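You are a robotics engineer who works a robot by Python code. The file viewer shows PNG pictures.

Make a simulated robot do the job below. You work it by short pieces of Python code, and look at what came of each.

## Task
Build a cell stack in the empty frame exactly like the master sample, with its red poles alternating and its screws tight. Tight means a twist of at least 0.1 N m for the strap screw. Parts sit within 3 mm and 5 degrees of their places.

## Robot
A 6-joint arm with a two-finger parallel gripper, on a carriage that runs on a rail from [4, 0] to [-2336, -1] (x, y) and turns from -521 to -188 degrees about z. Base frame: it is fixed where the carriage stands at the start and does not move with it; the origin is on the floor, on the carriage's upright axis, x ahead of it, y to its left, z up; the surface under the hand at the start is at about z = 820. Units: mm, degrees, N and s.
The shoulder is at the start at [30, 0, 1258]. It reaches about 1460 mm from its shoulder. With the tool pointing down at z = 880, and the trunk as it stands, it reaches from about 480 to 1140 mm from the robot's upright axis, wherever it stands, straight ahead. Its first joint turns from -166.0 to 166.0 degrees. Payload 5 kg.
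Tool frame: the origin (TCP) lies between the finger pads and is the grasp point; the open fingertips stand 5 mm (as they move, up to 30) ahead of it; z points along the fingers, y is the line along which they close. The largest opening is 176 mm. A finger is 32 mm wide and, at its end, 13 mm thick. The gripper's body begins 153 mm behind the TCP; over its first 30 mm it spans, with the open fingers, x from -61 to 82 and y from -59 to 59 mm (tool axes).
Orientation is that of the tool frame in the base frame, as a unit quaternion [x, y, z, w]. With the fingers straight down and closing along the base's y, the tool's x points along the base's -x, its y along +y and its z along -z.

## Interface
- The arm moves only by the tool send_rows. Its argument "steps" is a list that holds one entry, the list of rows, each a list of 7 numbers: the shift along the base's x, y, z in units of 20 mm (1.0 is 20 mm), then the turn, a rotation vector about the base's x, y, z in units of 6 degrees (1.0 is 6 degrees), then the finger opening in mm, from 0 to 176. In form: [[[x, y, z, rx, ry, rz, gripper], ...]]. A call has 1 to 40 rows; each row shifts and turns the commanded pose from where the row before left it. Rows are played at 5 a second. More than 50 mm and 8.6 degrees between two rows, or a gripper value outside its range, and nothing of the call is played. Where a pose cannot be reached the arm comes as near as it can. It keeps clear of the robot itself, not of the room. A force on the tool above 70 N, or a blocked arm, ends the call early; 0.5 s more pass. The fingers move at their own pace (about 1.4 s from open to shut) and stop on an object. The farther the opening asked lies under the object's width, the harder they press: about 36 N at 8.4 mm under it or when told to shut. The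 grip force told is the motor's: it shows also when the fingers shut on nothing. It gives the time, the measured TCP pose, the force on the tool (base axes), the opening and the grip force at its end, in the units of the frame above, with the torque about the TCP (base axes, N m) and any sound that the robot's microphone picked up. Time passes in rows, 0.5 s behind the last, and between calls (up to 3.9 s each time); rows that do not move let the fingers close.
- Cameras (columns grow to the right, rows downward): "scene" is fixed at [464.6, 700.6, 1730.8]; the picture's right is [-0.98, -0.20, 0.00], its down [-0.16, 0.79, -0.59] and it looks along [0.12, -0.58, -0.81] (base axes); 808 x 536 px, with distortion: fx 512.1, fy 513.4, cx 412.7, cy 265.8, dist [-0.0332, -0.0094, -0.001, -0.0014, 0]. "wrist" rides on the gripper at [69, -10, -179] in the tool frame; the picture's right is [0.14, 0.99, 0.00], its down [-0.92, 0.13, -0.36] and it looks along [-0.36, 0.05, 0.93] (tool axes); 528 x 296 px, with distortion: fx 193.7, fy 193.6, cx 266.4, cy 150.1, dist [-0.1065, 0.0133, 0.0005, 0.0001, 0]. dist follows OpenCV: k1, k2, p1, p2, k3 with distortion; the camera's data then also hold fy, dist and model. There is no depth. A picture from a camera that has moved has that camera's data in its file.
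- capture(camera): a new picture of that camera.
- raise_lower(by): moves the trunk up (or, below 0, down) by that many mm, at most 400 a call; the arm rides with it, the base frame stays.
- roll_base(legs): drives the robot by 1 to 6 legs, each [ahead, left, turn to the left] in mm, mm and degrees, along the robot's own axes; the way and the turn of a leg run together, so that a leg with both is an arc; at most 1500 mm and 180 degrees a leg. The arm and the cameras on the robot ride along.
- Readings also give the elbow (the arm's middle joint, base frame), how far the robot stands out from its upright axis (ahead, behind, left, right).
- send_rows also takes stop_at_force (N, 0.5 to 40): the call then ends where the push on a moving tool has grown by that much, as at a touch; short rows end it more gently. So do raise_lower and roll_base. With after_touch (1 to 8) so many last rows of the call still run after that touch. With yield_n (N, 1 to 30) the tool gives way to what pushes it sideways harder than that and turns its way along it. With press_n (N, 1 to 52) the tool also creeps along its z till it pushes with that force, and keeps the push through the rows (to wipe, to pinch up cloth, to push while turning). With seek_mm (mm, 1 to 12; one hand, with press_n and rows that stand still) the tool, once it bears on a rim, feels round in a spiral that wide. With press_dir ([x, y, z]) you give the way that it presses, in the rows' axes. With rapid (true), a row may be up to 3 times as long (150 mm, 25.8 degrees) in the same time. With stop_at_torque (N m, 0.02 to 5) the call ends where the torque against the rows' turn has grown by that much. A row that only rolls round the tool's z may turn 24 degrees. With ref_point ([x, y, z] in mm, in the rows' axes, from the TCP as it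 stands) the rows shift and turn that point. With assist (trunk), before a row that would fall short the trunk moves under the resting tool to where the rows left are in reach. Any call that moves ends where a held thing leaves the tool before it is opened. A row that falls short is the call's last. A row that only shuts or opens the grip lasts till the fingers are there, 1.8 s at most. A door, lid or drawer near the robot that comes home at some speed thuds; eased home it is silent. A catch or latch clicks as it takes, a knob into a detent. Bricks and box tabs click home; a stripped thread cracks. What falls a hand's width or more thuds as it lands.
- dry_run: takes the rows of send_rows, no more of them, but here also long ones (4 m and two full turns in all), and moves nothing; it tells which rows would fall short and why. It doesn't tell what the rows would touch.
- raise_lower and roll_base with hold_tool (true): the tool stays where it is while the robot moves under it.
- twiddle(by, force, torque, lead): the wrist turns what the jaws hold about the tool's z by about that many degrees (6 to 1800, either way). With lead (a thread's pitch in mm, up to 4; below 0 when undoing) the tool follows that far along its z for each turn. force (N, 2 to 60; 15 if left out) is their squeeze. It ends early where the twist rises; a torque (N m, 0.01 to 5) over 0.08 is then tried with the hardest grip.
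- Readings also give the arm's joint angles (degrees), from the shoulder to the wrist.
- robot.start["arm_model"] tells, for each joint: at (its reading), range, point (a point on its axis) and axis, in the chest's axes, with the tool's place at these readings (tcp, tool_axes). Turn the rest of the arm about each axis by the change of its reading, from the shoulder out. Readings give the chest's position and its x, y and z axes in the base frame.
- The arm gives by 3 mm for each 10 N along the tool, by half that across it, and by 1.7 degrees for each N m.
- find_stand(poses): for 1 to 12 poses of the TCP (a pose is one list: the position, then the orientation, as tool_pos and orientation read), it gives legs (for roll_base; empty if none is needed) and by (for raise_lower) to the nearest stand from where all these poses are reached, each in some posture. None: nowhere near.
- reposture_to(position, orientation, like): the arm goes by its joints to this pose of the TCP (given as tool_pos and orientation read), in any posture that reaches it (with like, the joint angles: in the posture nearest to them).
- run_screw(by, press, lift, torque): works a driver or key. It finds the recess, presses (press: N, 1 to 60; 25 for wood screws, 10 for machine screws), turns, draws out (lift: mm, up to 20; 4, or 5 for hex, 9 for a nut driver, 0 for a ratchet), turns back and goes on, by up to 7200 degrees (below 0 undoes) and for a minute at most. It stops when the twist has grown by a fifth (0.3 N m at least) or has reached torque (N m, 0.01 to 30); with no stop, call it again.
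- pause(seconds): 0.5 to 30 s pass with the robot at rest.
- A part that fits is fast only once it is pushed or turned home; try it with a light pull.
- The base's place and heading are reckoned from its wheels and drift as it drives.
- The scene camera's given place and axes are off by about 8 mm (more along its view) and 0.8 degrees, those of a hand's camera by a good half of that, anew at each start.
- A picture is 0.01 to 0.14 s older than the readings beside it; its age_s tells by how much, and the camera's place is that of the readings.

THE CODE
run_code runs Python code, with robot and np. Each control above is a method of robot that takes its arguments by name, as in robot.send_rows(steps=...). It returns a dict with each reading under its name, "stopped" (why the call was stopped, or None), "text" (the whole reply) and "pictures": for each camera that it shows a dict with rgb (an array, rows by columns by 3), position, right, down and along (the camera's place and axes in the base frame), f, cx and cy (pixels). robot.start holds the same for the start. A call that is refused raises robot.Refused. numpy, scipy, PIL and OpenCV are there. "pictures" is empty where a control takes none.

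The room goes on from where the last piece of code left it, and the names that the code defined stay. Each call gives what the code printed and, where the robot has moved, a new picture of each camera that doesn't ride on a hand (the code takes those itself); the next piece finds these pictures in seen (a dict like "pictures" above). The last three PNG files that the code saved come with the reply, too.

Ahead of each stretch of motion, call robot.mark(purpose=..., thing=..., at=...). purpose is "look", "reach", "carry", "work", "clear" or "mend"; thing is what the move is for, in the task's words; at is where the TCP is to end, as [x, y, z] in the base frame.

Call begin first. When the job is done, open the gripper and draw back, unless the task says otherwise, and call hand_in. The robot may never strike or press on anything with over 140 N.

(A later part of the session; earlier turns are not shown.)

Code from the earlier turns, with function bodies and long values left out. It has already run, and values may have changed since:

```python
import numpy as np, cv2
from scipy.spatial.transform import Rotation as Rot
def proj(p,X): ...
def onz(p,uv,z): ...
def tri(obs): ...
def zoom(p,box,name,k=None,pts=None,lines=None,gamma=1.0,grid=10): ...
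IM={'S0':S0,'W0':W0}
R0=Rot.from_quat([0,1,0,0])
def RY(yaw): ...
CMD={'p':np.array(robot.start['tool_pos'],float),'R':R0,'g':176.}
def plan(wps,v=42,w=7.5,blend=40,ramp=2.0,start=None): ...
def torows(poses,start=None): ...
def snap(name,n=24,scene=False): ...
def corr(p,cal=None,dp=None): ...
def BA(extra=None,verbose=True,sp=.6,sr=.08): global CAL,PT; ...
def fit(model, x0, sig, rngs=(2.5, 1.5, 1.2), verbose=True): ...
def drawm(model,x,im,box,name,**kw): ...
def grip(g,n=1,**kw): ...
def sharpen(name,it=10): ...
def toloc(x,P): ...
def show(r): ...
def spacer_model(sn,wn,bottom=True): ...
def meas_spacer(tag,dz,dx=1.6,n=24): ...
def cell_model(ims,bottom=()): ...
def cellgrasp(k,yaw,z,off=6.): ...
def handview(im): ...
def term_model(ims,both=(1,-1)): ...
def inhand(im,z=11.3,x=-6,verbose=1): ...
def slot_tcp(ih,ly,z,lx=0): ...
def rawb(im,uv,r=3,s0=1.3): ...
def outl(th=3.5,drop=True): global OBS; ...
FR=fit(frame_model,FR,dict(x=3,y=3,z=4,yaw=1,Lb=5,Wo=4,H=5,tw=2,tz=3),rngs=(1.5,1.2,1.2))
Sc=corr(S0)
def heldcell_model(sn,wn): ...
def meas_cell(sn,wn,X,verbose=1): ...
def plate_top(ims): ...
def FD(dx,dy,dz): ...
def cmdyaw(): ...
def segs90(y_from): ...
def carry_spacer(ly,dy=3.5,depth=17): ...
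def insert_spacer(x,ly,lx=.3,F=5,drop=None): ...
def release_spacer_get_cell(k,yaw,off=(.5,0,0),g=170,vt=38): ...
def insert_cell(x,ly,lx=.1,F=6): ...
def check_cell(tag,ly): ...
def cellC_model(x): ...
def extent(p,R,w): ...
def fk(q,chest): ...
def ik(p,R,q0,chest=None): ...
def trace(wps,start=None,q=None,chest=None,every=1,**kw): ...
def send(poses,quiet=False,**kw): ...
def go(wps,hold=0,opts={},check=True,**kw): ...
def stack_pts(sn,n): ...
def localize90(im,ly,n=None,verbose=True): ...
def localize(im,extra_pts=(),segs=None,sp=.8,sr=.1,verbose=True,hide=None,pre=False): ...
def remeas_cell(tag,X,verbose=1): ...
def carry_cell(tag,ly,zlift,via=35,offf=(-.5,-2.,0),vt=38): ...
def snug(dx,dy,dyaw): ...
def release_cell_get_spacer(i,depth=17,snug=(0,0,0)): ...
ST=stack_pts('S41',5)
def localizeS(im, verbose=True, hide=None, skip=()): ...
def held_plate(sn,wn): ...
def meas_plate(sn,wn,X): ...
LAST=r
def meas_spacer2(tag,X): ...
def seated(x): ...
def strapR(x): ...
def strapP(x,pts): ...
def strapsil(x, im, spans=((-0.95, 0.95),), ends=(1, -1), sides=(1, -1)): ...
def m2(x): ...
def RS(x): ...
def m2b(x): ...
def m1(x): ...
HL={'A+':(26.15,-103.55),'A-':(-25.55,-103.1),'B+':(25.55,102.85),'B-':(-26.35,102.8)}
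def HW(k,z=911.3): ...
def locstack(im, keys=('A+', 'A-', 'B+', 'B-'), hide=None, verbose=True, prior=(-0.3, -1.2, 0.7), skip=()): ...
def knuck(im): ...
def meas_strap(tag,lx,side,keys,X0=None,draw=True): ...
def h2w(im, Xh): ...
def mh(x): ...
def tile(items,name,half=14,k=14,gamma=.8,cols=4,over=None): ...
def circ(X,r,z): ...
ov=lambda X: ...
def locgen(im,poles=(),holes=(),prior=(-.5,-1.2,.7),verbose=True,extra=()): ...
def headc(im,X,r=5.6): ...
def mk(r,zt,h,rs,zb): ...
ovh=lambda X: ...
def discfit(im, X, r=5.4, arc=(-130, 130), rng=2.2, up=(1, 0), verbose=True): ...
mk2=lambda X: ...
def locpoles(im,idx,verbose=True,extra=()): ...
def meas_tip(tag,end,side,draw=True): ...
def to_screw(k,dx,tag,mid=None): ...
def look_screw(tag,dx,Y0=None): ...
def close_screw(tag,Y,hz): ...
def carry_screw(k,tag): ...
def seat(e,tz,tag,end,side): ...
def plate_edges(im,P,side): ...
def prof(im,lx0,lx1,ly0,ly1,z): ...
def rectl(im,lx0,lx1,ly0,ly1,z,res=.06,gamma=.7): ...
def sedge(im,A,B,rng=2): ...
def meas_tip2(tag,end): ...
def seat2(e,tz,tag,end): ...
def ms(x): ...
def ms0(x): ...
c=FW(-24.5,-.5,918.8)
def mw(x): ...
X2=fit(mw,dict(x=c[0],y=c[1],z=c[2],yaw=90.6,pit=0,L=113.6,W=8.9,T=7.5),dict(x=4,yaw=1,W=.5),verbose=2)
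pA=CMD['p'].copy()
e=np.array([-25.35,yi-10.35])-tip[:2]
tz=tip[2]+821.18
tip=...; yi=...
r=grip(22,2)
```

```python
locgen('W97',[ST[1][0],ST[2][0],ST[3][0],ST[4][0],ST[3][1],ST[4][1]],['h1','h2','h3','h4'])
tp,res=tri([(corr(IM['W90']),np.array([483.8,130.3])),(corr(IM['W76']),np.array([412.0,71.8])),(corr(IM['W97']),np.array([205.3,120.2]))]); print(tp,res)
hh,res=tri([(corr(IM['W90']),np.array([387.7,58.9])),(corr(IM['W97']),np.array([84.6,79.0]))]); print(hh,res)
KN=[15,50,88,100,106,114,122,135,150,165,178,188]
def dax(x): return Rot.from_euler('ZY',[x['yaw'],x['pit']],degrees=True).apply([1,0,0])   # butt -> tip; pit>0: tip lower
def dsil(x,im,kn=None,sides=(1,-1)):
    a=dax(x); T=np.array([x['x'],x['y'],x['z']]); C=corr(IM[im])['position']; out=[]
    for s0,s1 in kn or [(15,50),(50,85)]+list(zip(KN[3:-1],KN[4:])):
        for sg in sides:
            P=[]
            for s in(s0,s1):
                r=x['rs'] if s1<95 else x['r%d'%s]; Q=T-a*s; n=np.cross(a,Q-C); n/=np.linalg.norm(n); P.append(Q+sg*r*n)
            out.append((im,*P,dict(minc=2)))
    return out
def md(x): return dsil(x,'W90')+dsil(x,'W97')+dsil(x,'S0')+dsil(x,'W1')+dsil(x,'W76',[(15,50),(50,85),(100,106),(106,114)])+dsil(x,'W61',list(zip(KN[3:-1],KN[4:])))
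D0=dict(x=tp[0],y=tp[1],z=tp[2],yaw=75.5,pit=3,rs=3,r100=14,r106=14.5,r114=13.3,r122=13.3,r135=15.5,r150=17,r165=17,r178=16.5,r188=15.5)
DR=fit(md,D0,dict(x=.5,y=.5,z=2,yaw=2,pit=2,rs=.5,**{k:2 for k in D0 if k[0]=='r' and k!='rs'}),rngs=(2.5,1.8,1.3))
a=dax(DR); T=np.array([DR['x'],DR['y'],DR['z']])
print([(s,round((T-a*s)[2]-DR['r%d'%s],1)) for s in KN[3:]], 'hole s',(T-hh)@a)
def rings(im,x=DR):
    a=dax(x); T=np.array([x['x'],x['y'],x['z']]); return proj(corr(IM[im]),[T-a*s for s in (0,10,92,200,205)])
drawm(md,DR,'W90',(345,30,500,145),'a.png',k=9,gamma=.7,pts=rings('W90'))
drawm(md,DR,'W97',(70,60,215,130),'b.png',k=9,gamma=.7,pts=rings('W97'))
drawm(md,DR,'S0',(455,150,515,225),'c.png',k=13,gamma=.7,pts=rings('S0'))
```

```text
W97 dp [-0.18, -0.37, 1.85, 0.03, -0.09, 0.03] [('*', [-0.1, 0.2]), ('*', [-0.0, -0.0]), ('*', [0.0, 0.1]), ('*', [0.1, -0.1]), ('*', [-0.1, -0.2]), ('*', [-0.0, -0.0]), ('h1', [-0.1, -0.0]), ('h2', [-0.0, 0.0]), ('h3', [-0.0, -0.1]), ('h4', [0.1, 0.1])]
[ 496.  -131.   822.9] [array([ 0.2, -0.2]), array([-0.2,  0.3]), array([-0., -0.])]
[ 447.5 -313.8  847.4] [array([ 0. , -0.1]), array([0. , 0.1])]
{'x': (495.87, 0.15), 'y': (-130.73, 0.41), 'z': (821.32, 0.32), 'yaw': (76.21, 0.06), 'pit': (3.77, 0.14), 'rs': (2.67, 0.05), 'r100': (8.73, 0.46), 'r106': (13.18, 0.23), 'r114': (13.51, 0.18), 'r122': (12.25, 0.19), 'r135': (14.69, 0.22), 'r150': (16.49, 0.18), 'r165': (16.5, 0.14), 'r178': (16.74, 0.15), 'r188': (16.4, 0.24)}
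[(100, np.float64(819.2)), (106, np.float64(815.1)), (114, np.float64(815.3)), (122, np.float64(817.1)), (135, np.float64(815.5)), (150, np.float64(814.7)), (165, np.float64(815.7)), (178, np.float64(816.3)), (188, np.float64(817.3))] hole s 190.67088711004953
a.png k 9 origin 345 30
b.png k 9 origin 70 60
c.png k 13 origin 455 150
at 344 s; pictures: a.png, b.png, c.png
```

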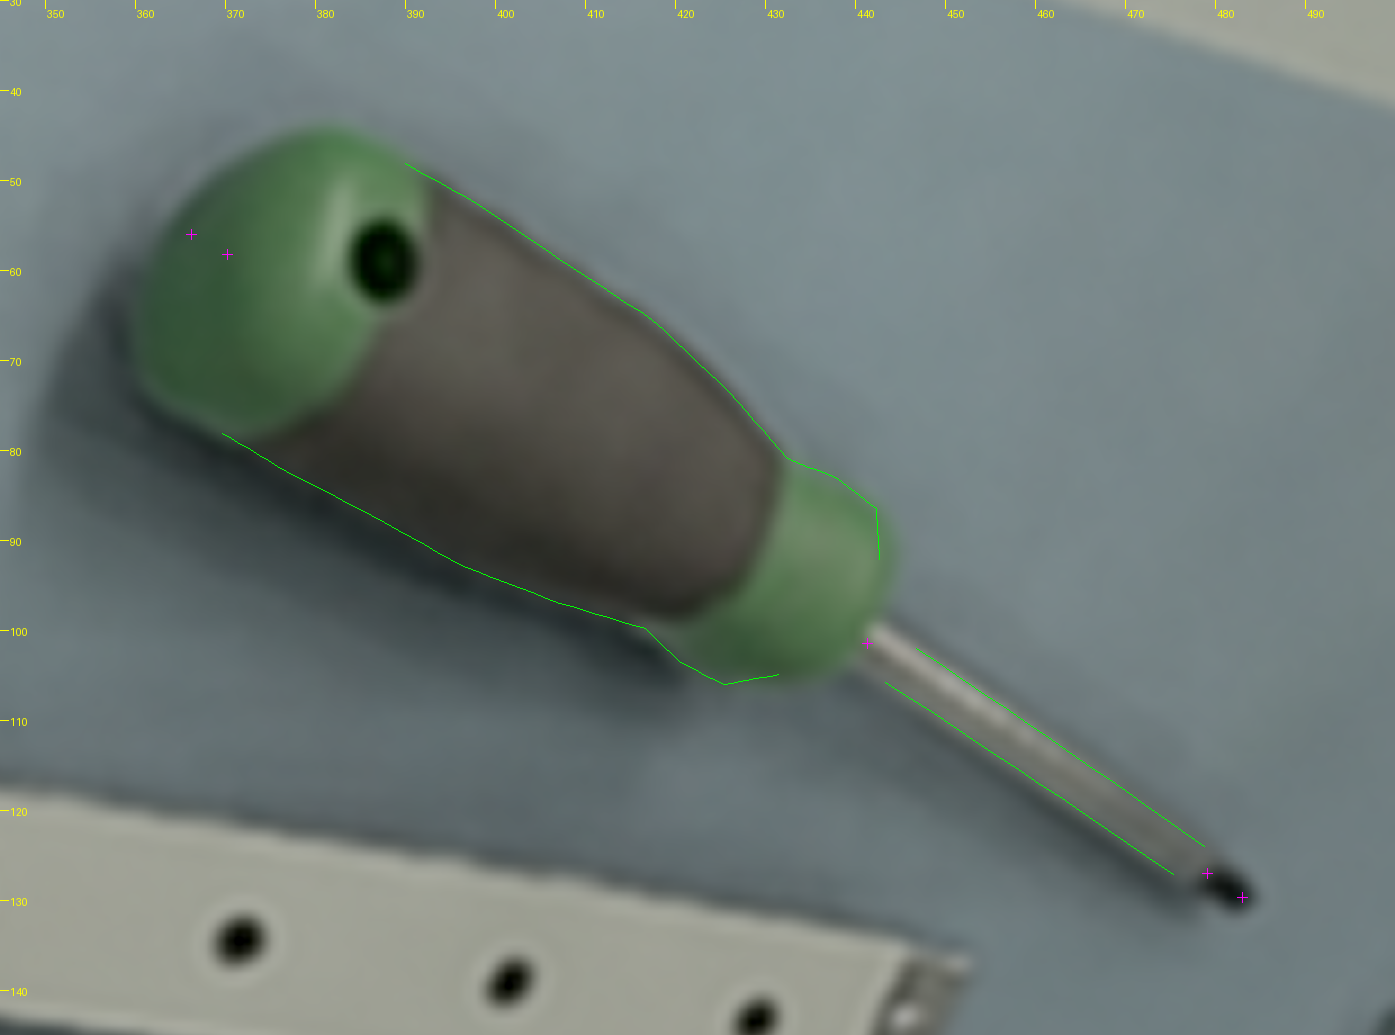

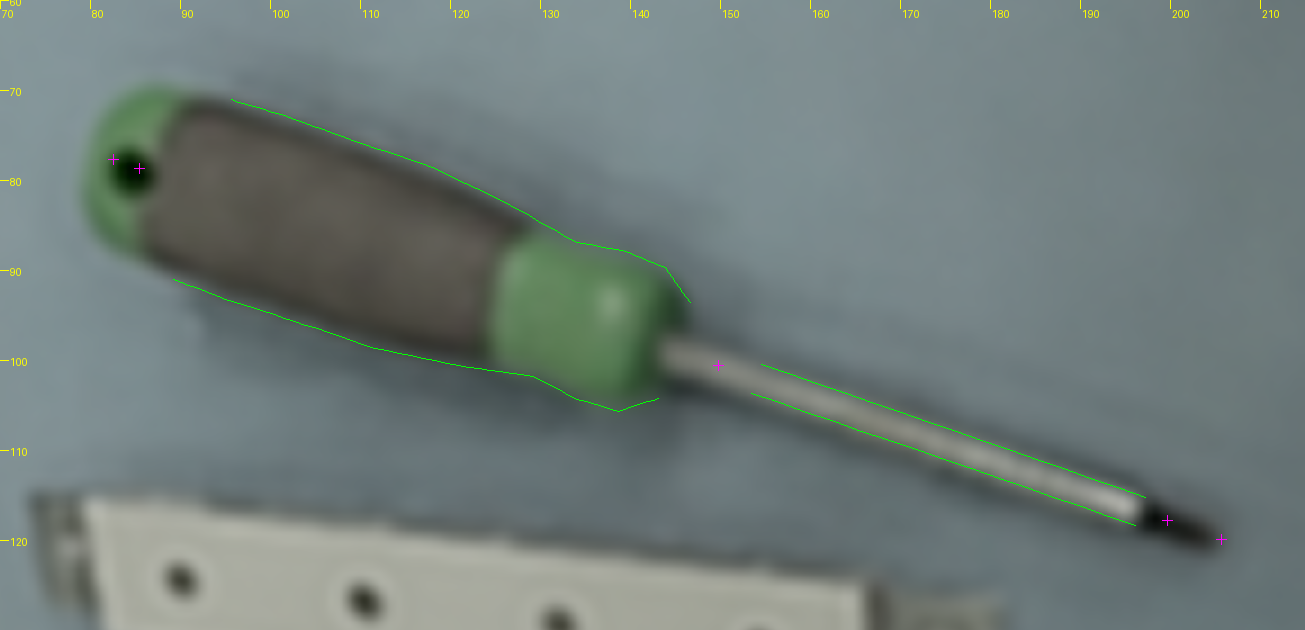

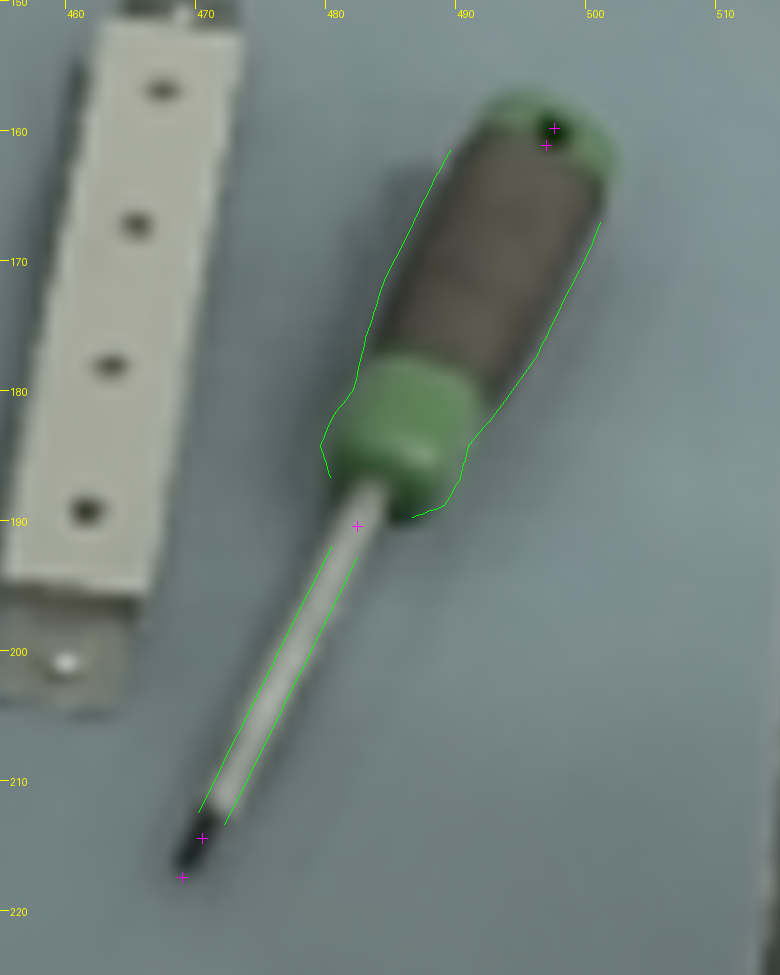

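```python
am=robot.start['arm_model']
print(am)
zoom(IM['S92'],(490,20,808,200),'a.png',k=4,gamma=.8,grid=20)
zoom(IM['W97'],(0,0,200,110),'b.png',k=7,gamma=.7)
```

```text
{'at': [30.92, 24.23, 0.0, 113.95, -0.02, 41.85, -30.92], 'range': [[-164.0, 164.0], [-84.0, 118.0], [0.0, 0.0], [2.0, 147.0], [-164.0, 164.0], [-115.0, 115.0], [-172.0, 172.0]], 'point': [[30.0, 0.0, -178.0], [30.0, 0.0, 0.0], [98.6, -41.1, 177.7], [293.9, -158.1, 573.9], [408.8, -226.9, 491.7], [591.8, -336.5, 253.3], [591.7, -336.5, 183.3]], 'axis': [[0.0, 0.0, -1.0], [0.5139, 0.8579, 0.0], [0.0, 0.0, 0.0], [0.5139, 0.8579, 0.0], [0.572, -0.3427, -0.7452], [0.5136, 0.858, -0.0003], [-0.0006, 0.0, -1.0]], 'slides': [False, False, False, False, False, False, False], 'tcp': [591.6, -336.5, -79.7], 'tool_axes': [[-1.0, -0.0002, 0.0006], [-0.0002, 1.0, 0.0], [-0.0006, 0.0, -1.0]]}
a.png k 4 origin 490 20
b.png k 7 origin 0 0
at 344 s; pictures: a.png, b.png
```

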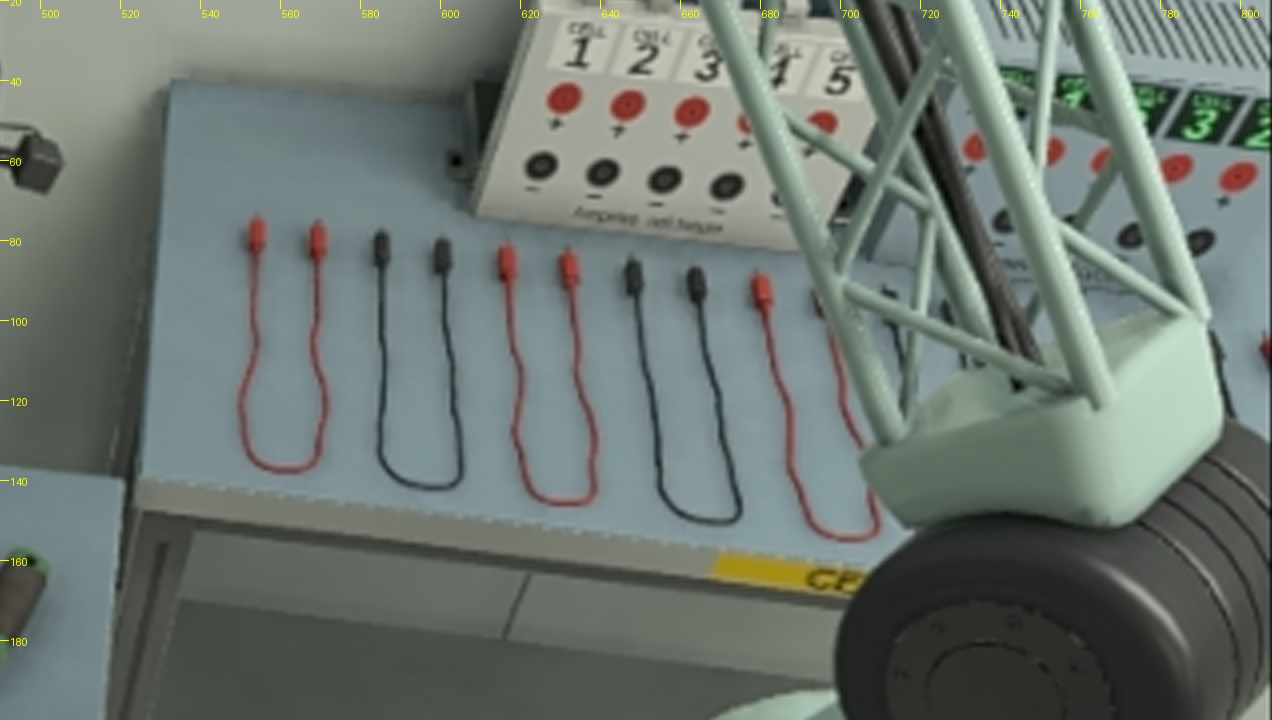

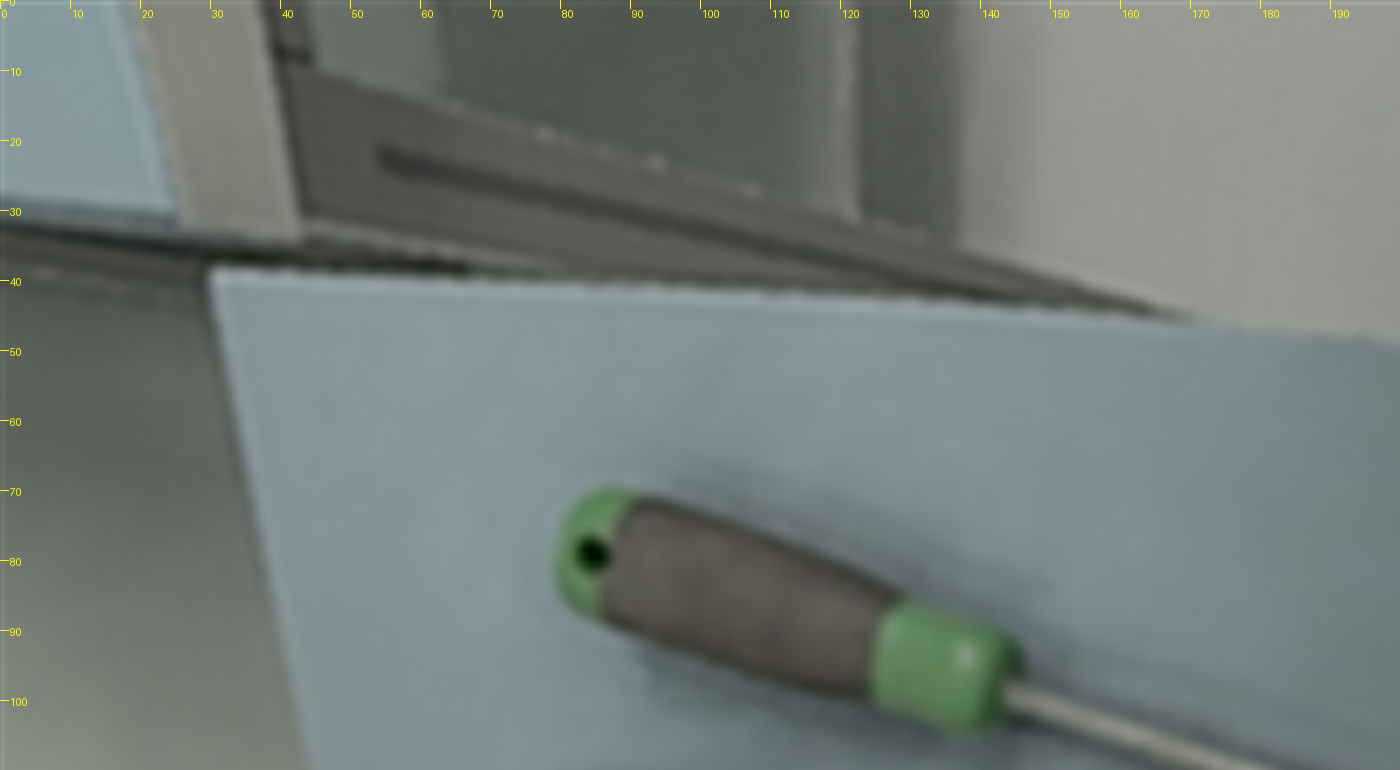

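```python
c2,res=tri([(corr(IM['W97']),np.array([25.3,30.3])),(Sc,np.array([523.8,139.2]))]); c1,res1=tri([(corr(IM['W97']),np.array([30,38.6])),(Sc,np.array([521.2,139.6]))]); print(c2,res,c1,res1)
print(onz(corr(IM['W90']),[(254.5,5),(248,50),(243,110),(233,220)],816.3))
def Rhand(head,al,flip=False):
    # tool z along heading 'head', 'al' degrees below level; camera on top unless flipped
    z=Rot.from_euler('ZY',[head,al],degrees=True).apply([1,0,0]); y=Rot.from_euler('z',head,degrees=True).apply([0,-1,0]); x=np.cross(y,z)
    if x[2]<0: x,y=-x,-y
    if flip: x,y=-x,-y
    return Rot.from_matrix(np.c_[x,y,z])
q0=np.array(LAST['joint angles'])
for head,al in [(96,3.4),(90,3.4),(96,8),(86,14),(76,22),(76,30)]:
    for cz in (1040,1165,1260,1380):
        R=Rhand(head,al); p=np.array([453.5,-303,836.]); q=np.array([50,40,0,110,100,100,0.])
        best=None
        for s5 in (100,-100):
            q[4]=s5; qq,e=ik(p,R,q,np.array([0,0,cz]))
            if e<1 and qq[5]>0 and abs(qq[4])<180: best=qq
        print(head,al,cz,None if best is None else np.round(best).tolist())
```

```text
[ 389.6 -352.4  890.8] [array([-0.9,  0.7]), array([0.3, 0.4])] [ 386.3 -515.9  758.6] [array([-0.1, -0.3]), array([-0.2, -0. ])]
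[[ 415.2 -443.7  816.3]
 [ 458.  -445.2  816.3]
 [ 520.6 -443.9  816.3]
 [ 677.2 -444.   816.3]]
96 3.4 1040 [54.0, 63.0, 0.0, 100.0, 30.0, 101.0, 9.0]
96 3.4 1165 [54.0, 74.0, 0.0, 94.0, 30.0, 97.0, 6.0]
96 3.4 1260 [54.0, 82.0, 0.0, 87.0, 30.0, 96.0, 5.0]
96 3.4 1380 [54.0, 92.0, 0.0, 77.0, 30.0, 96.0, 6.0]
90 3.4 1040 [56.0, 63.0, 0.0, 102.0, 34.0, 99.0, 8.0]
90 3.4 1165 [56.0, 73.0, 0.0, 97.0, 34.0, 95.0, 6.0]
90 3.4 1260 [56.0, 81.0, 0.0, 90.0, 34.0, 94.0, 5.0]
90 3.4 1380 [56.0, 92.0, 0.0, 79.0, 34.0, 94.0, 5.0]
96 8 1040 [54.0, 61.0, 0.0, 101.0, 30.0, 98.0, 9.0]
96 8 1165 [54.0, 71.0, 0.0, 96.0, 30.0, 93.0, 6.0]
96 8 1260 [54.0, 79.0, 0.0, 90.0, 30.0, 91.0, 5.0]
96 8 1380 [54.0, 90.0, 0.0, 80.0, 30.0, 91.0, 5.0]
86 14 1040 [57.0, 57.0, 0.0, 107.0, 35.0, 89.0, 10.0]
86 14 1165 [57.0, 67.0, 0.0, 103.0, 36.0, 84.0, 6.0]
86 14 1260 [57.0, 76.0, 0.0, 97.0, 36.0, 82.0, 4.0]
86 14 1380 [57.0, 86.0, 0.0, 88.0, 36.0, 81.0, 3.0]
76 22 1040 [60.0, 52.0, 0.0, 114.0, 41.0, 78.0, 10.0]
76 22 1165 [60.0, 63.0, 0.0, 111.0, 42.0, 73.0, 5.0]
76 22 1260 [60.0, 71.0, 0.0, 106.0, 43.0, 70.0, 2.0]
76 22 1380 [60.0, 82.0, 0.0, 98.0, 44.0, 68.0, 0.0]
76 30 1040 [59.0, 48.0, 0.0, 117.0, 40.0, 72.0, 12.0]
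76 30 1165 [59.0, 59.0, 0.0, 114.0, 43.0, 65.0, 6.0]
76 30 1260 [59.0, 67.0, 0.0, 110.0, 44.0, 62.0, 2.0]
76 30 1380 [59.0, 78.0, 0.0, 103.0, 46.0, 59.0, -1.0]
at 344 s; pictures: none, as the robot has not moved
```

```python
def qq(p,R,cz,q=None):
    q,e=ik(np.array(p,float),R,np.array(LAST['joint angles']) if q is None else q,np.array([0,0,cz])); return q,e
def Rsw(yaw,th):
    # hand at 'yaw', pitched by th so that the side opposite the camera (where the driver points) goes down
    return Rot.from_euler('ZY',[yaw,th],degrees=True)*R0
print(Rsw(76,80).apply([0,0,1]),Rsw(76,80).apply([-1,0,0]))
for cz in (1165,1230,1290,1350):
    print('chest',cz)
    print('  grasp',np.round(qq([455.6,-294.8,849.3],RY(76.2),cz)[0]).tolist())
    print('  here',np.round(qq([485,-38,952+cz-1165],RY(0),cz)[0]).tolist(), np.round(qq([470,-200,1000],RY(50),cz)[0]).tolist())
    for k in HL: print('  ',k,np.round(qq(HW(k,1118),RY(60),cz)[0]).tolist(),np.round(qq(HW(k,1145),RY(60),cz)[0]).tolist())
    q=None
    for th in (0,25,50,78):
        R=Rsw(62,th); q,e=qq(np.array([525.5,-294.7,990])-R.apply([0,0,17]),R,cz,q); print('   swing',th,np.round(q).tolist(),round(e,1))
```

```text
[-0.2 -1.  -0.2] [ 0.   0.2 -1. ]
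chest 1165
  grasp [35.0, 38.0, 0.0, 137.0, 0.0, 4.0, -111.0]
  here [5.0, 25.0, 0.0, 143.0, 0.0, 12.0, -5.0] [24.0, 21.0, 0.0, 138.0, 0.0, 21.0, -74.0]
   A+ [4.0, 13.0, 0.0, 128.0, 0.0, 39.0, -64.0] [4.0, 11.0, 0.0, 127.0, 0.0, 42.0, -64.0]
   A- [5.0, 9.0, 0.0, 134.0, 0.0, 37.0, -65.0] [5.0, 7.0, 0.0, 132.0, 0.0, 41.0, -65.0]
   B+ [-18.0, 14.0, 0.0, 126.0, 0.0, 40.0, -42.0] [-18.0, 13.0, 0.0, 124.0, 0.0, 43.0, -42.0]
   B- [-20.0, 11.0, 0.0, 131.0, 0.0, 38.0, -40.0] [-20.0, 9.0, 0.0, 129.0, 0.0, 42.0, -40.0]
   swing 0 [31.0, 25.0, 0.0, 127.0, 0.0, 28.0, -93.0] 0.0
   swing 25 [16.0, 28.0, 0.0, 127.0, -42.0, 38.0, -42.0] 0.0
   swing 50 [5.0, 38.0, 0.0, 124.0, -56.0, 59.0, -19.0] 0.0
   swing 78 [-1.0, 53.0, 0.0, 119.0, -60.0, 82.0, -7.0] 0.0
chest 1230
  grasp [35.0, 45.0, 0.0, 137.0, -0.0, -3.0, -111.0]
  here [5.0, 25.0, 0.0, 143.0, 0.0, 12.0, -5.0] [24.0, 28.0, 0.0, 140.0, 0.0, 12.0, -74.0]
   A+ [4.0, 18.0, 0.0, 132.0, 0.0, 30.0, -64.0] [4.0, 16.0, 0.0, 131.0, 0.0, 34.0, -64.0]
   A- [5.0, 15.0, 0.0, 138.0, 0.0, 28.0, -65.0] [5.0, 12.0, 0.0, 136.0, 0.0, 32.0, -65.0]
   B+ [-18.0, 19.0, 0.0, 129.0, 0.0, 31.0, -42.0] [-18.0, 17.0, 0.0, 128.0, 0.0, 35.0, -42.0]
   B- [-20.0, 16.0, 0.0, 135.0, 0.0, 29.0, -40.0] [-20.0, 14.0, 0.0, 133.0, 0.0, 33.0, -40.0]
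   swing 0 [31.0, 31.0, 0.0, 129.0, 0.0, 20.0, -93.0] 0.0
   swing 25 [16.0, 34.0, 0.0, 128.0, -49.0, 33.0, -33.0] 0.0
   swing 50 [5.0, 44.0, 0.0, 124.0, -59.0, 55.0, -13.0] 0.0
   swing 78 [-1.0, 59.0, 0.0, 117.0, -61.0, 80.0, -4.0] 0.0
chest 1290
  grasp [35.0, 52.0, 0.0, 136.0, -0.0, -8.0, -111.0]
  here [5.0, 25.0, 0.0, 143.0, 0.0, 12.0, -5.0] [24.0, 35.0, 0.0, 141.0, 0.0, 4.0, -74.0]
   A+ [4.0, 23.0, 0.0, 135.0, 0.0, 22.0, -64.0] [4.0, 21.0, 0.0, 134.0, 0.0, 26.0, -64.0]
   A- [5.0, 21.0, 0.0, 141.0, 0.0, 19.0, -65.0] [5.0, 18.0, 0.0, 139.0, 0.0, 23.0, -65.0]
   B+ [-18.0, 24.0, 0.0, 132.0, 0.0, 24.0, -42.0] [-18.0, 22.0, 0.0, 131.0, 0.0, 27.0, -42.0]
   B- [-20.0, 22.0, 0.0, 138.0, 0.0, 21.0, -40.0] [-20.0, 19.0, 0.0, 136.0, 0.0, 24.0, -40.0]
   swing 0 [31.0, 36.0, 0.0, 130.0, 0.0, 14.0, -93.0] 0.0
   swing 25 [16.0, 40.0, 0.0, 129.0, -57.0, 29.0, -23.0] 0.0
   swing 50 [5.0, 50.0, 0.0, 124.0, -62.0, 53.0, -8.0] 0.0
   swing 78 [-1.0, 64.0, 0.0, 115.0, -61.0, 78.0, -1.0] 0.0
chest 1350
  grasp [35.0, 58.0, 0.0, 134.0, -0.0, -13.0, -111.0]
  here [5.0, 25.0, 0.0, 143.0, 0.0, 12.0, -5.0] [24.0, 42.0, 0.0, 142.0, -0.0, -3.0, -74.0]
   A+ [4.0, 29.0, 0.0, 136.0, 0.0, 14.0, -64.0] [4.0, 26.0, 0.0, 136.0, 0.0, 18.0, -64.0]
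   A- [5.0, 27.0, 0.0, 143.0, 0.0, 10.0, -65.0] [5.0, 24.0, 0.0, 142.0, 0.0, 14.0, -65.0]
   B+ [-18.0, 30.0, 0.0, 134.0, 0.0, 16.0, -42.0] [-18.0, 27.0, 0.0, 133.0, 0.0, 20.0, -42.0]
   B- [-20.0, 28.0, 0.0, 139.0, 0.0, 12.0, -40.0] [-20.0, 25.0, 0.0, 139.0, 0.0, 16.0, -40.0]
   swing 0 [31.0, 42.0, 0.0, 130.0, 0.0, 8.0, -93.0] 0.0
   swing 25 [16.0, 46.0, 0.0, 129.0, -67.0, 27.0, -12.0] 0.0
   swing 50 [5.0, 55.0, 0.0, 122.0, -66.0, 51.0, -3.0] 0.0
   swing 78 [-1.0, 70.0, 0.0, 112.0, -62.0, 77.0, 1.0] 0.0
at 344 s; pictures: none, as the robot has not moved
```

```python
DR['z']=822.0; DR['pit']=3.45
a=dax(DR); T0=np.array([DR['x'],DR['y'],DR['z']]); PG=T0-169*a; print(PG)
OFF=np.array([3.3,-.8,1.5])
robot.mark(purpose="reach",thing="screwdriver",at=[float(PG[0]),float(PG[1]),849.6])
pA=CMD['p'].copy(); t=np.array([PG[0],PG[1],958.])-OFF
r=go([(pA+[0,0,14],None,22,3,9),(np.r_[pA[:2],990],None,22,18,30),((t[0],t[1]+30,985),70,50,25),(t,76.2,50)],hold=0,ramp=1.5,w=8)
def trunk(by,**kw):
    global LAST
    c0=LAST['chest position'][2]; r=robot.raise_lower(by=by,**kw); LAST=r
    CMD['p']=CMD['p']+[0,0,by if not r['stopped'] else r['chest position'][2]-c0]; show(r); print('chest',r['chest position'],np.round(r['joint angles']).tolist()); return r
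r=trunk(-70)
p=snap('W98',16); sharpen('W98'); snap('S98',12,scene=True)
locgen('W98',[],['h1','h2']); print('hand',h2w('W98',[0,0,0]))
handview('W98')
def mdh(x): return dsil(x,'H',[(15,50),(50,85),(106,114),(114,122),(122,135),(135,150),(150,165),(165,178),(178,188)])
DH=fit(mdh,dict(DR,x=169*np.cos(np.radians(3.45)),y=0,z=822-888,yaw=0),dict(x=2,y=4,z=2,yaw=2),rngs=(4,2.5,1.5,1.2),verbose=2)
drawm(mdh,DH,'H',(150,60,380,280),'a.png',k=5,gamma=.7,pts=rings('H',DH))
```

```text
[ 455.6 -294.6  832.2]
t 347.0 pos [455.8, -293.6, 959.6] yaw,lean [76.19, 0.48, -0.06] F [-0.3, 0.7, 0.5] T [-0.03, -0.04, 0.0] w 49.4 gf 0.1 | pos-cmd [3.5, 0.2, 3.1]
t 348.4 pos [457.0, -294.6, 889.2] yaw,lean [76.19, 0.41, 0.03] F [0.2, 0.1, -0.5] T [-0.03, 0.01, -0.01] w 49.4 gf 0.0 | pos-cmd [4.7, -0.8, 2.7]
chest [0.6, 0.3, 1094.2] [34.0, 26.0, 0.0, 135.0, -1.0, 19.0, -110.0]
Traceback (most recent call last):
  File "code157", line 14, in <module>
    locgen('W98',[],['h1','h2']); print('hand',h2w('W98',[0,0,0]))
    ~~~~~~^^^^^^^^^^^^^^^^^^^^^^
  File "code121", line 11, in locgen
    uv=proj(corr(p),PT[k])[0]; n=rawb(im,uv,3.2,1.4)
                                 ~~~~^^^^^^^^^^^^^^^
  File "code36", line 2, in rawb
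    def rawb(im,uv,r=3,s0=1.3): p=IM[im]; return blob(dict(p,rgbf=p.get('raw',p['rgbf'])),uv,r,-1,s0)
                                                 ~~~~^^^^^^^^^^^^^^^^^^^^^^^^^^^^^^^^^^^^^^^^^^^^^^^^
  File "code8", line 10, in blob
    s=least_squares(f,[np.median(z),sign*40,u,v,s0,s0]); u,v=s.x[2:4]
ValueError: Initial guess is outside of provided bounds
at 348 s; pictures: scene
```

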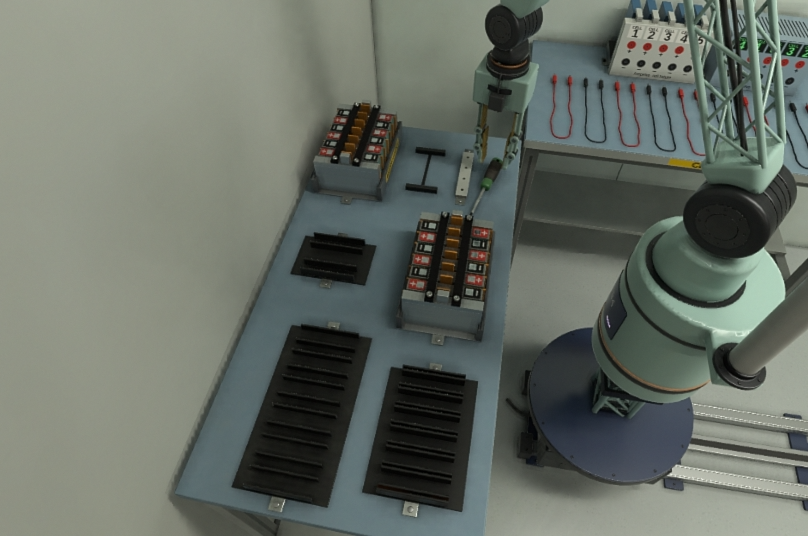

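```python
_rawb=rawb
def rawb(im,uv,r=3,s0=1.3):
    try: return _rawb(im,uv,r,s0)
    except Exception: return np.array([-99.,-99.])
locgen('W98',[],['h1']); print('hand',h2w('W98',[0,0,0]))
handview('W98')
def mdh(x): return dsil(x,'H',[(15,50),(50,85),(106,114),(114,122),(122,135),(135,150),(150,165),(165,178),(178,188)])
DH=fit(mdh,dict(DR,x=169*np.cos(np.radians(3.45)),y=0,z=822-888,yaw=0),dict(x=2,y=4,z=2,yaw=2),rngs=(4,2.5,1.5,1.2),verbose=2)
print('pivot point in hand',np.array([DH['x'],DH['y'],DH['z']])-169*dax(DH))
drawm(mdh,DH,'H',(150,60,380,280),'a.png',k=5,gamma=.7,pts=rings('H',DH))
```

```text
W98 dp [-2.32, -0.76, 0.46, -0.04, -0.15, -0.04] [('h1', [-0.0, 0.0])]
hand [[ 458.5 -295.2  887.9]]
{'x': (178.61, 1.3), 'y': (2.96, 0.33), 'z': (-84.25, 1.36), 'yaw': (-0.21, 0.12)}
[('H', 5, 0.32), ('H', 5, -0.85), ('H', 5, 0.51), ('H', 5, -0.91), ('H', 2, -0.04), ('H', 2, 0.04), ('H', 2, 0.17), ('H', 2, -0.35), ('H', 2, 0.4), ('H', 2, -0.14), ('H', 3, 0.07), ('H', 3, 0.28), ('H', 3, -0.03), ('H', 3, 0.19), ('H', 3, 0.02), ('H', 3, -0.17), ('H', 2, -0.08), ('H', 2, -0.17)]
pivot point in hand [  9.9   3.6 -74.1]
a.png k 5 origin 150 60
at 348 s; pictures: a.png
```

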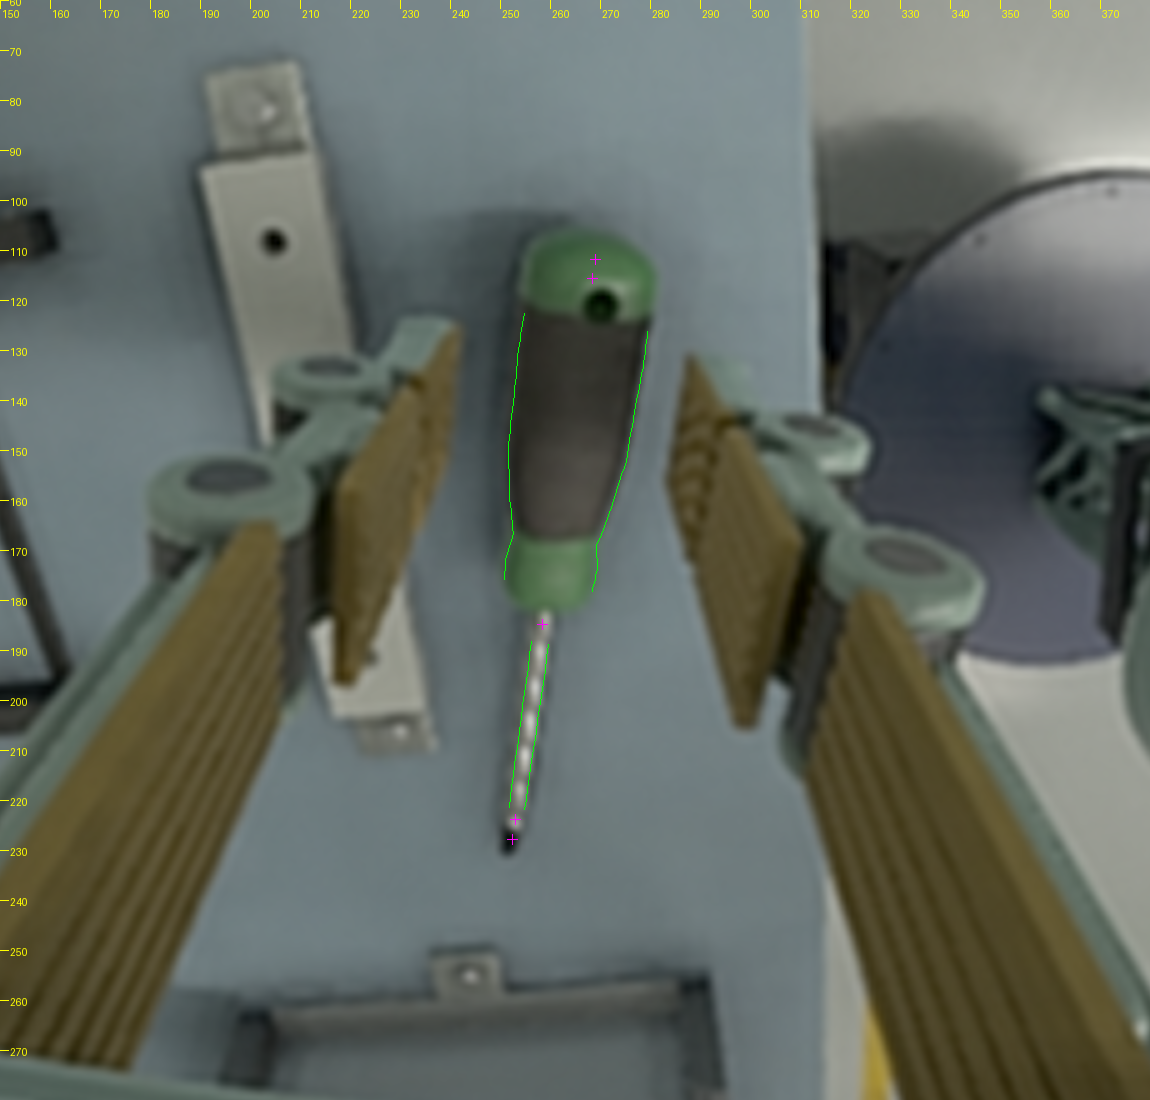

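```python
pA=CMD['p'].copy(); tgt=pA+[-2.7,.4,-38.0]
r=go([(pA+[-2.7,.4,-14],None,46,4,10),(tgt+[0,0,6],None,46,0,10),(tgt,None,46,0,2.5)],ramp=1,opts=dict(stop_at_force=6),hold=1)
p=snap('W99',12); sharpen('W99'); locgen('W99',[],['h1']); print('hand',h2w('W99',[0,0,0]))
handview('W99')
DH=fit(mdh,dict(DR,x=169*np.cos(np.radians(3.45)),y=0,z=822-849.6,yaw=0),dict(y=4,yaw=2),rngs=(3,2,1.5,1.2),verbose=1)
print('pivot point in hand',np.array([DH['x'],DH['y'],DH['z']])-169*dax(DH))
drawm(mdh,DH,'H',(150,60,380,280),'a.png',k=5,gamma=.7,pts=rings('H',DH))
```

```text
t 350.7 pos [452.7, -292.6, 850.5] yaw,lean [76.1, 0.48, -0.06] F [0.2, -0.4, 0.1] T [-0.04, -0.04, -0.02] w 45.5 gf 0.1 | pos-cmd [3.1, 0.8, 2.0]
W99 dp [-1.68, -2.53, 0.14, 0.11, -0.12, 0.02] [('h1', [-0.0, -0.0])]
hand [[ 454.6 -294.9  849.9]]
{'y': (-1.91, 0.19), 'yaw': (-0.34, 0.08)}
pivot point in hand [  0.   -0.9 -17.4]
a.png k 5 origin 150 60
at 351 s; pictures: scene, a.png
```

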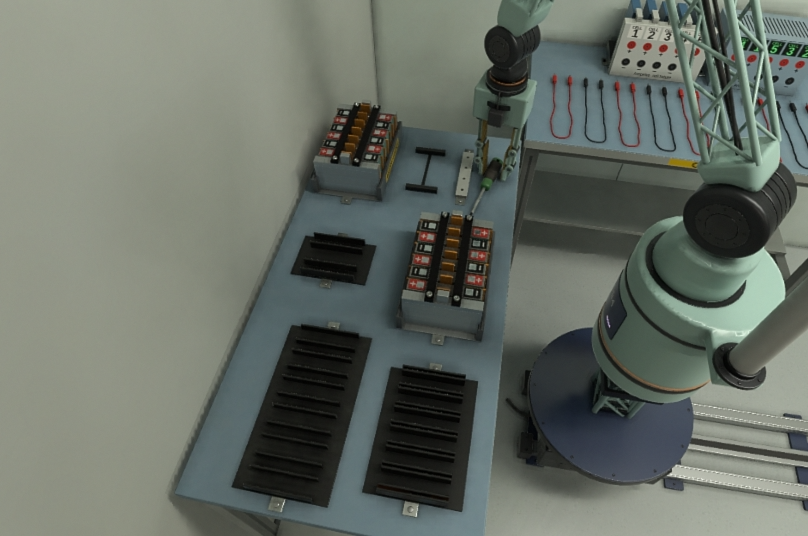

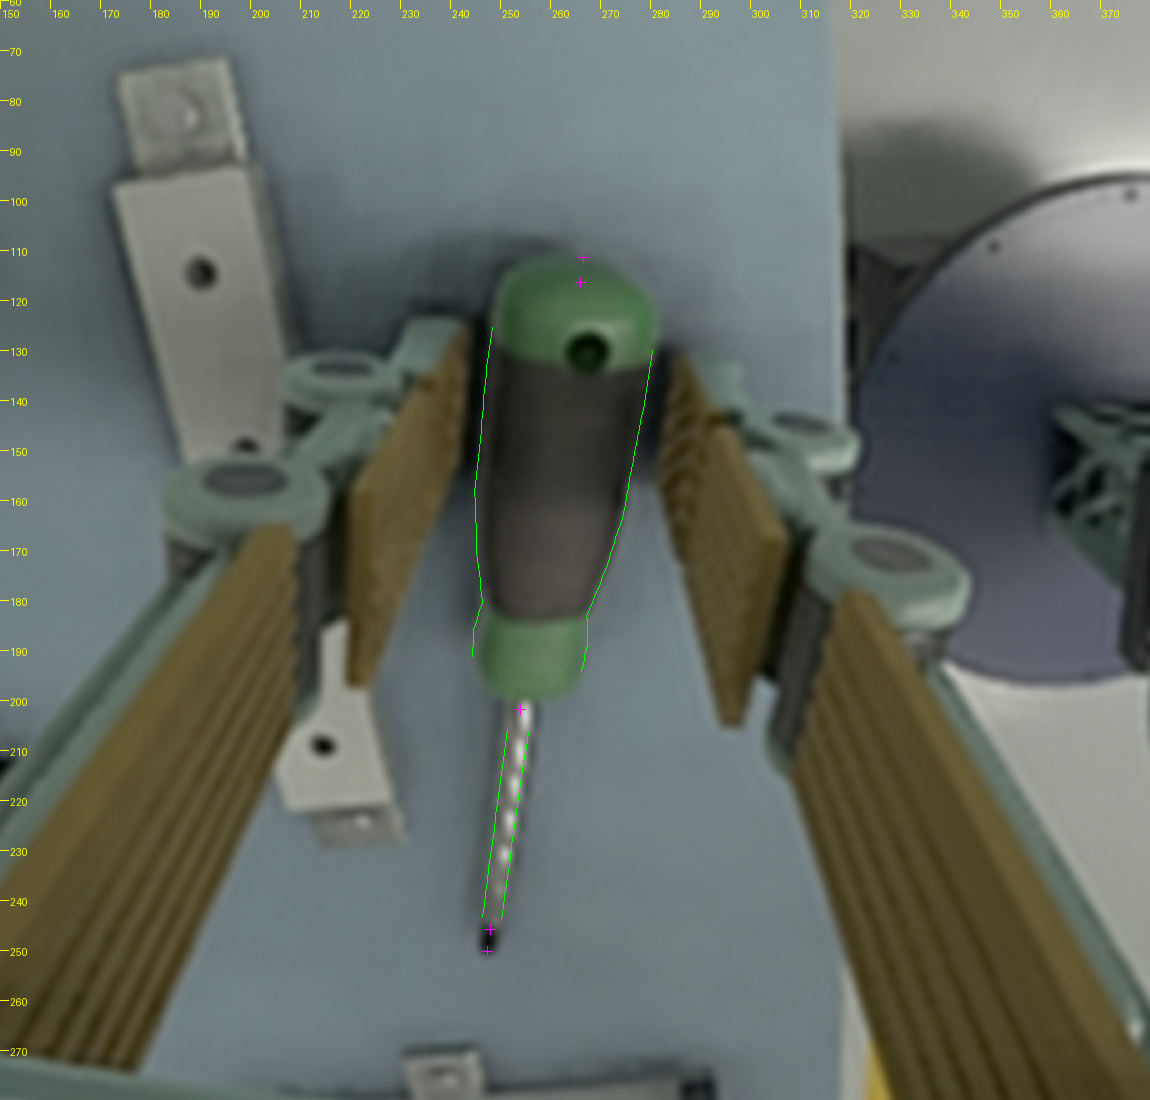

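```python
r=grip(28,3)
print(r['text'])
p=snap('W100',12); sharpen('W100'); locgen('W100',[],['h1']); print('hand',h2w('W100',[0,0,0]))
handview('W100')
zoom(IM['W100'],(200,90,330,270),'a.png',k=6,gamma=.7,pts=rings('H',dict(DH,y=0,yaw=0)))
```

```text
t 351.6 pos [452.7, -292.6, 850.6] yaw,lean [76.1, 0.48, -0.06] F ('mean', [-0.01, -0.11, 0.17]) T [0.02, 0.04, 0.02] w 33.5 gf 18.2 | pos-cmd [3.1, 0.8, 2.1]
clock: 351.6
tool_pos: [452.7, -292.6, 850.6]
orientation: [-0.616, 0.787, 0.003, -0.003]
force: [-0.1, 0.5, 1.2]
mean force: [-0.01, -0.11, 0.17]
torque: [0.02, 0.04, 0.02]
width: 33.5
gripper_force: 18.2
joint angles: [34.6, 30.4, 0.0, 136.6, -1.2, 13.5, -109.5]
elbow: [330.1, -207.6, 1633.2]
joints allow a turn about the tool's z of: [280.0, -60.0]
trunk travel left (down, up): [-60.0, 290.0]
robot x, y, heading: [2.9, -1.7, 0.1]
stands out: [524.0, 2566.0, 343.0, 381.0]
chest position: [0.5, 0.3, 1094.1]
chest axes: [[1.0, 0.0, 0.0], [0.0, 1.0, 0.0], [0.0, 0.0, 1.0]]
W100 dp [-1.36, -2.09, 0.25, 0.08, -0.09, 0.01] [('h1', [-0.0, -0.0])]
hand [[ 454.3 -294.2  850.1]]
a.png k 6 origin 200 90
at 352 s; pictures: scene, a.png
```

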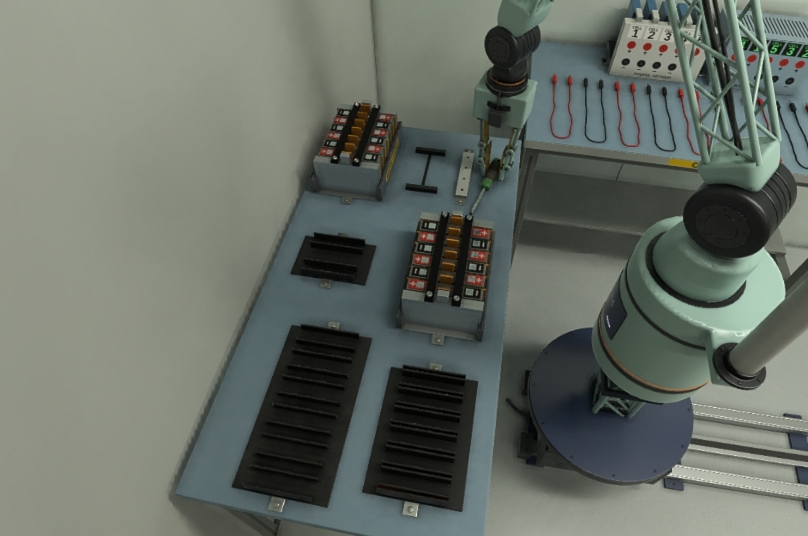

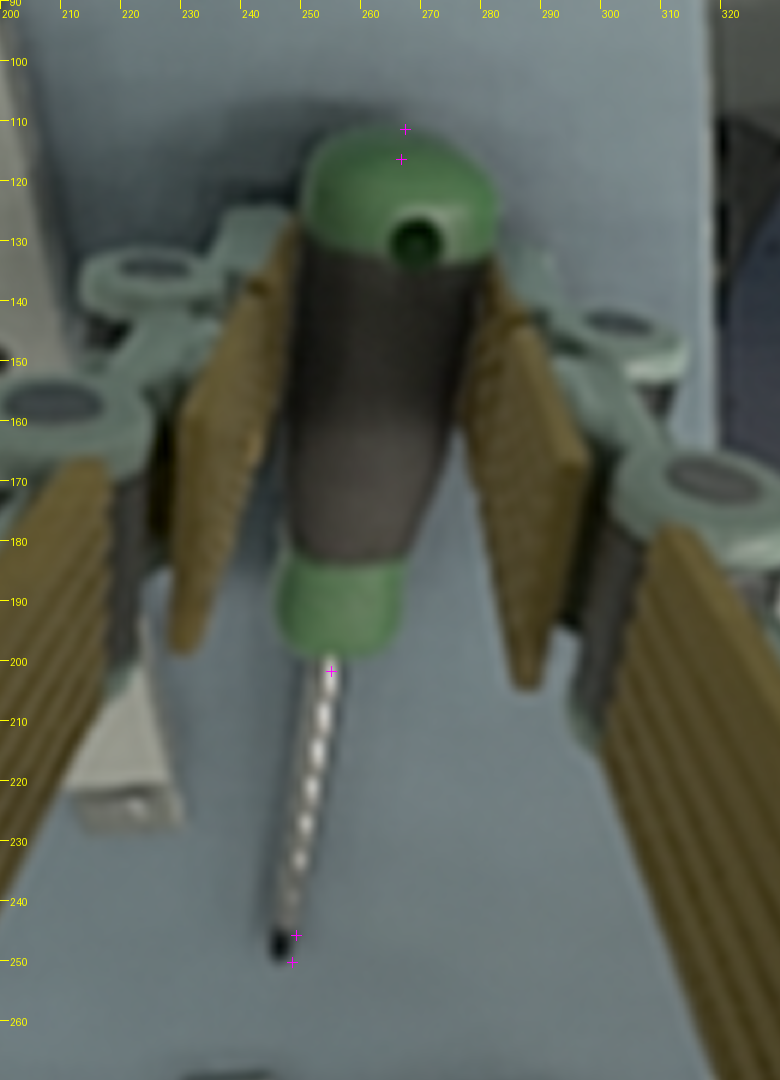

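```python
PH=np.array([0,0,17.9])   # pivot, tool frame
LD=169.0
def tipT(phi,L=LD): return PH+L*np.array([-np.cos(np.radians(phi)),0,np.sin(np.radians(phi))])   # phi: driver's angle from -x toward +z (tool)
H2W=PT['h2'].copy(); H2W[2]=827.3
YS=62.; Rs=Rsw(YS,78)
t=H2W+[0,0,13]-Rs.apply(tipT(3.45))
robot.mark(purpose="carry",thing="screwdriver",at=[float(v) for v in t])
r=trunk(135)
p=snap('W101',8); sharpen('W101'); handview('W101')
zoom(IM['W101'],(200,90,330,270),'b.png',k=6,gamma=.7,pts=rings('H',dict(DH,y=0,yaw=0)))
OFF=np.array([3.5,-.3,2.0])
ps=plan([(t-OFF+[0,0,6],Rs,28)],w=7.5)
for q,Q,g in ps: print(np.round(q+Q.apply(tipT(3.45))).tolist(),np.round(extent(q,Q,33)[0][2]),end=' ')
print(robot.dry_run(steps=[torows(ps)])['text'])
```

```text
t 353.9 pos [452.8, -293.4, 984.7] yaw,lean [76.1, 0.5, 0.1] F [-0.2, 0.4, -1.1] T [-0.06, 0.02, 0.01] w 33.5 gf 18.4 | pos-cmd [3.2, -0.0, 1.2]
chest [0.9, -0.2, 1226.6] [34.0, 30.0, 0.0, 137.0, -2.0, 14.0, -109.0]
b.png k 6 origin 200 90
[492.0, -131.0, 951.0] 955.0 [497.0, -135.0, 938.0] 955.0 [504.0, -144.0, 921.0] 956.0 [510.0, -154.0, 905.0] 958.0 [514.0, -167.0, 890.0] 961.0 [518.0, -181.0, 877.0] 964.0 [520.0, -198.0, 866.0] 967.0 [522.0, -215.0, 857.0] 972.0 [523.0, -234.0, 850.0] 976.0 [523.0, -254.0, 846.0] 982.0 [523.0, -274.0, 844.0] 987.0 [522.0, -289.0, 844.0] 991.0 [522.0, -294.0, 844.0] 987.0 every row is in reach
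at 354 s; pictures: scene, b.png
```

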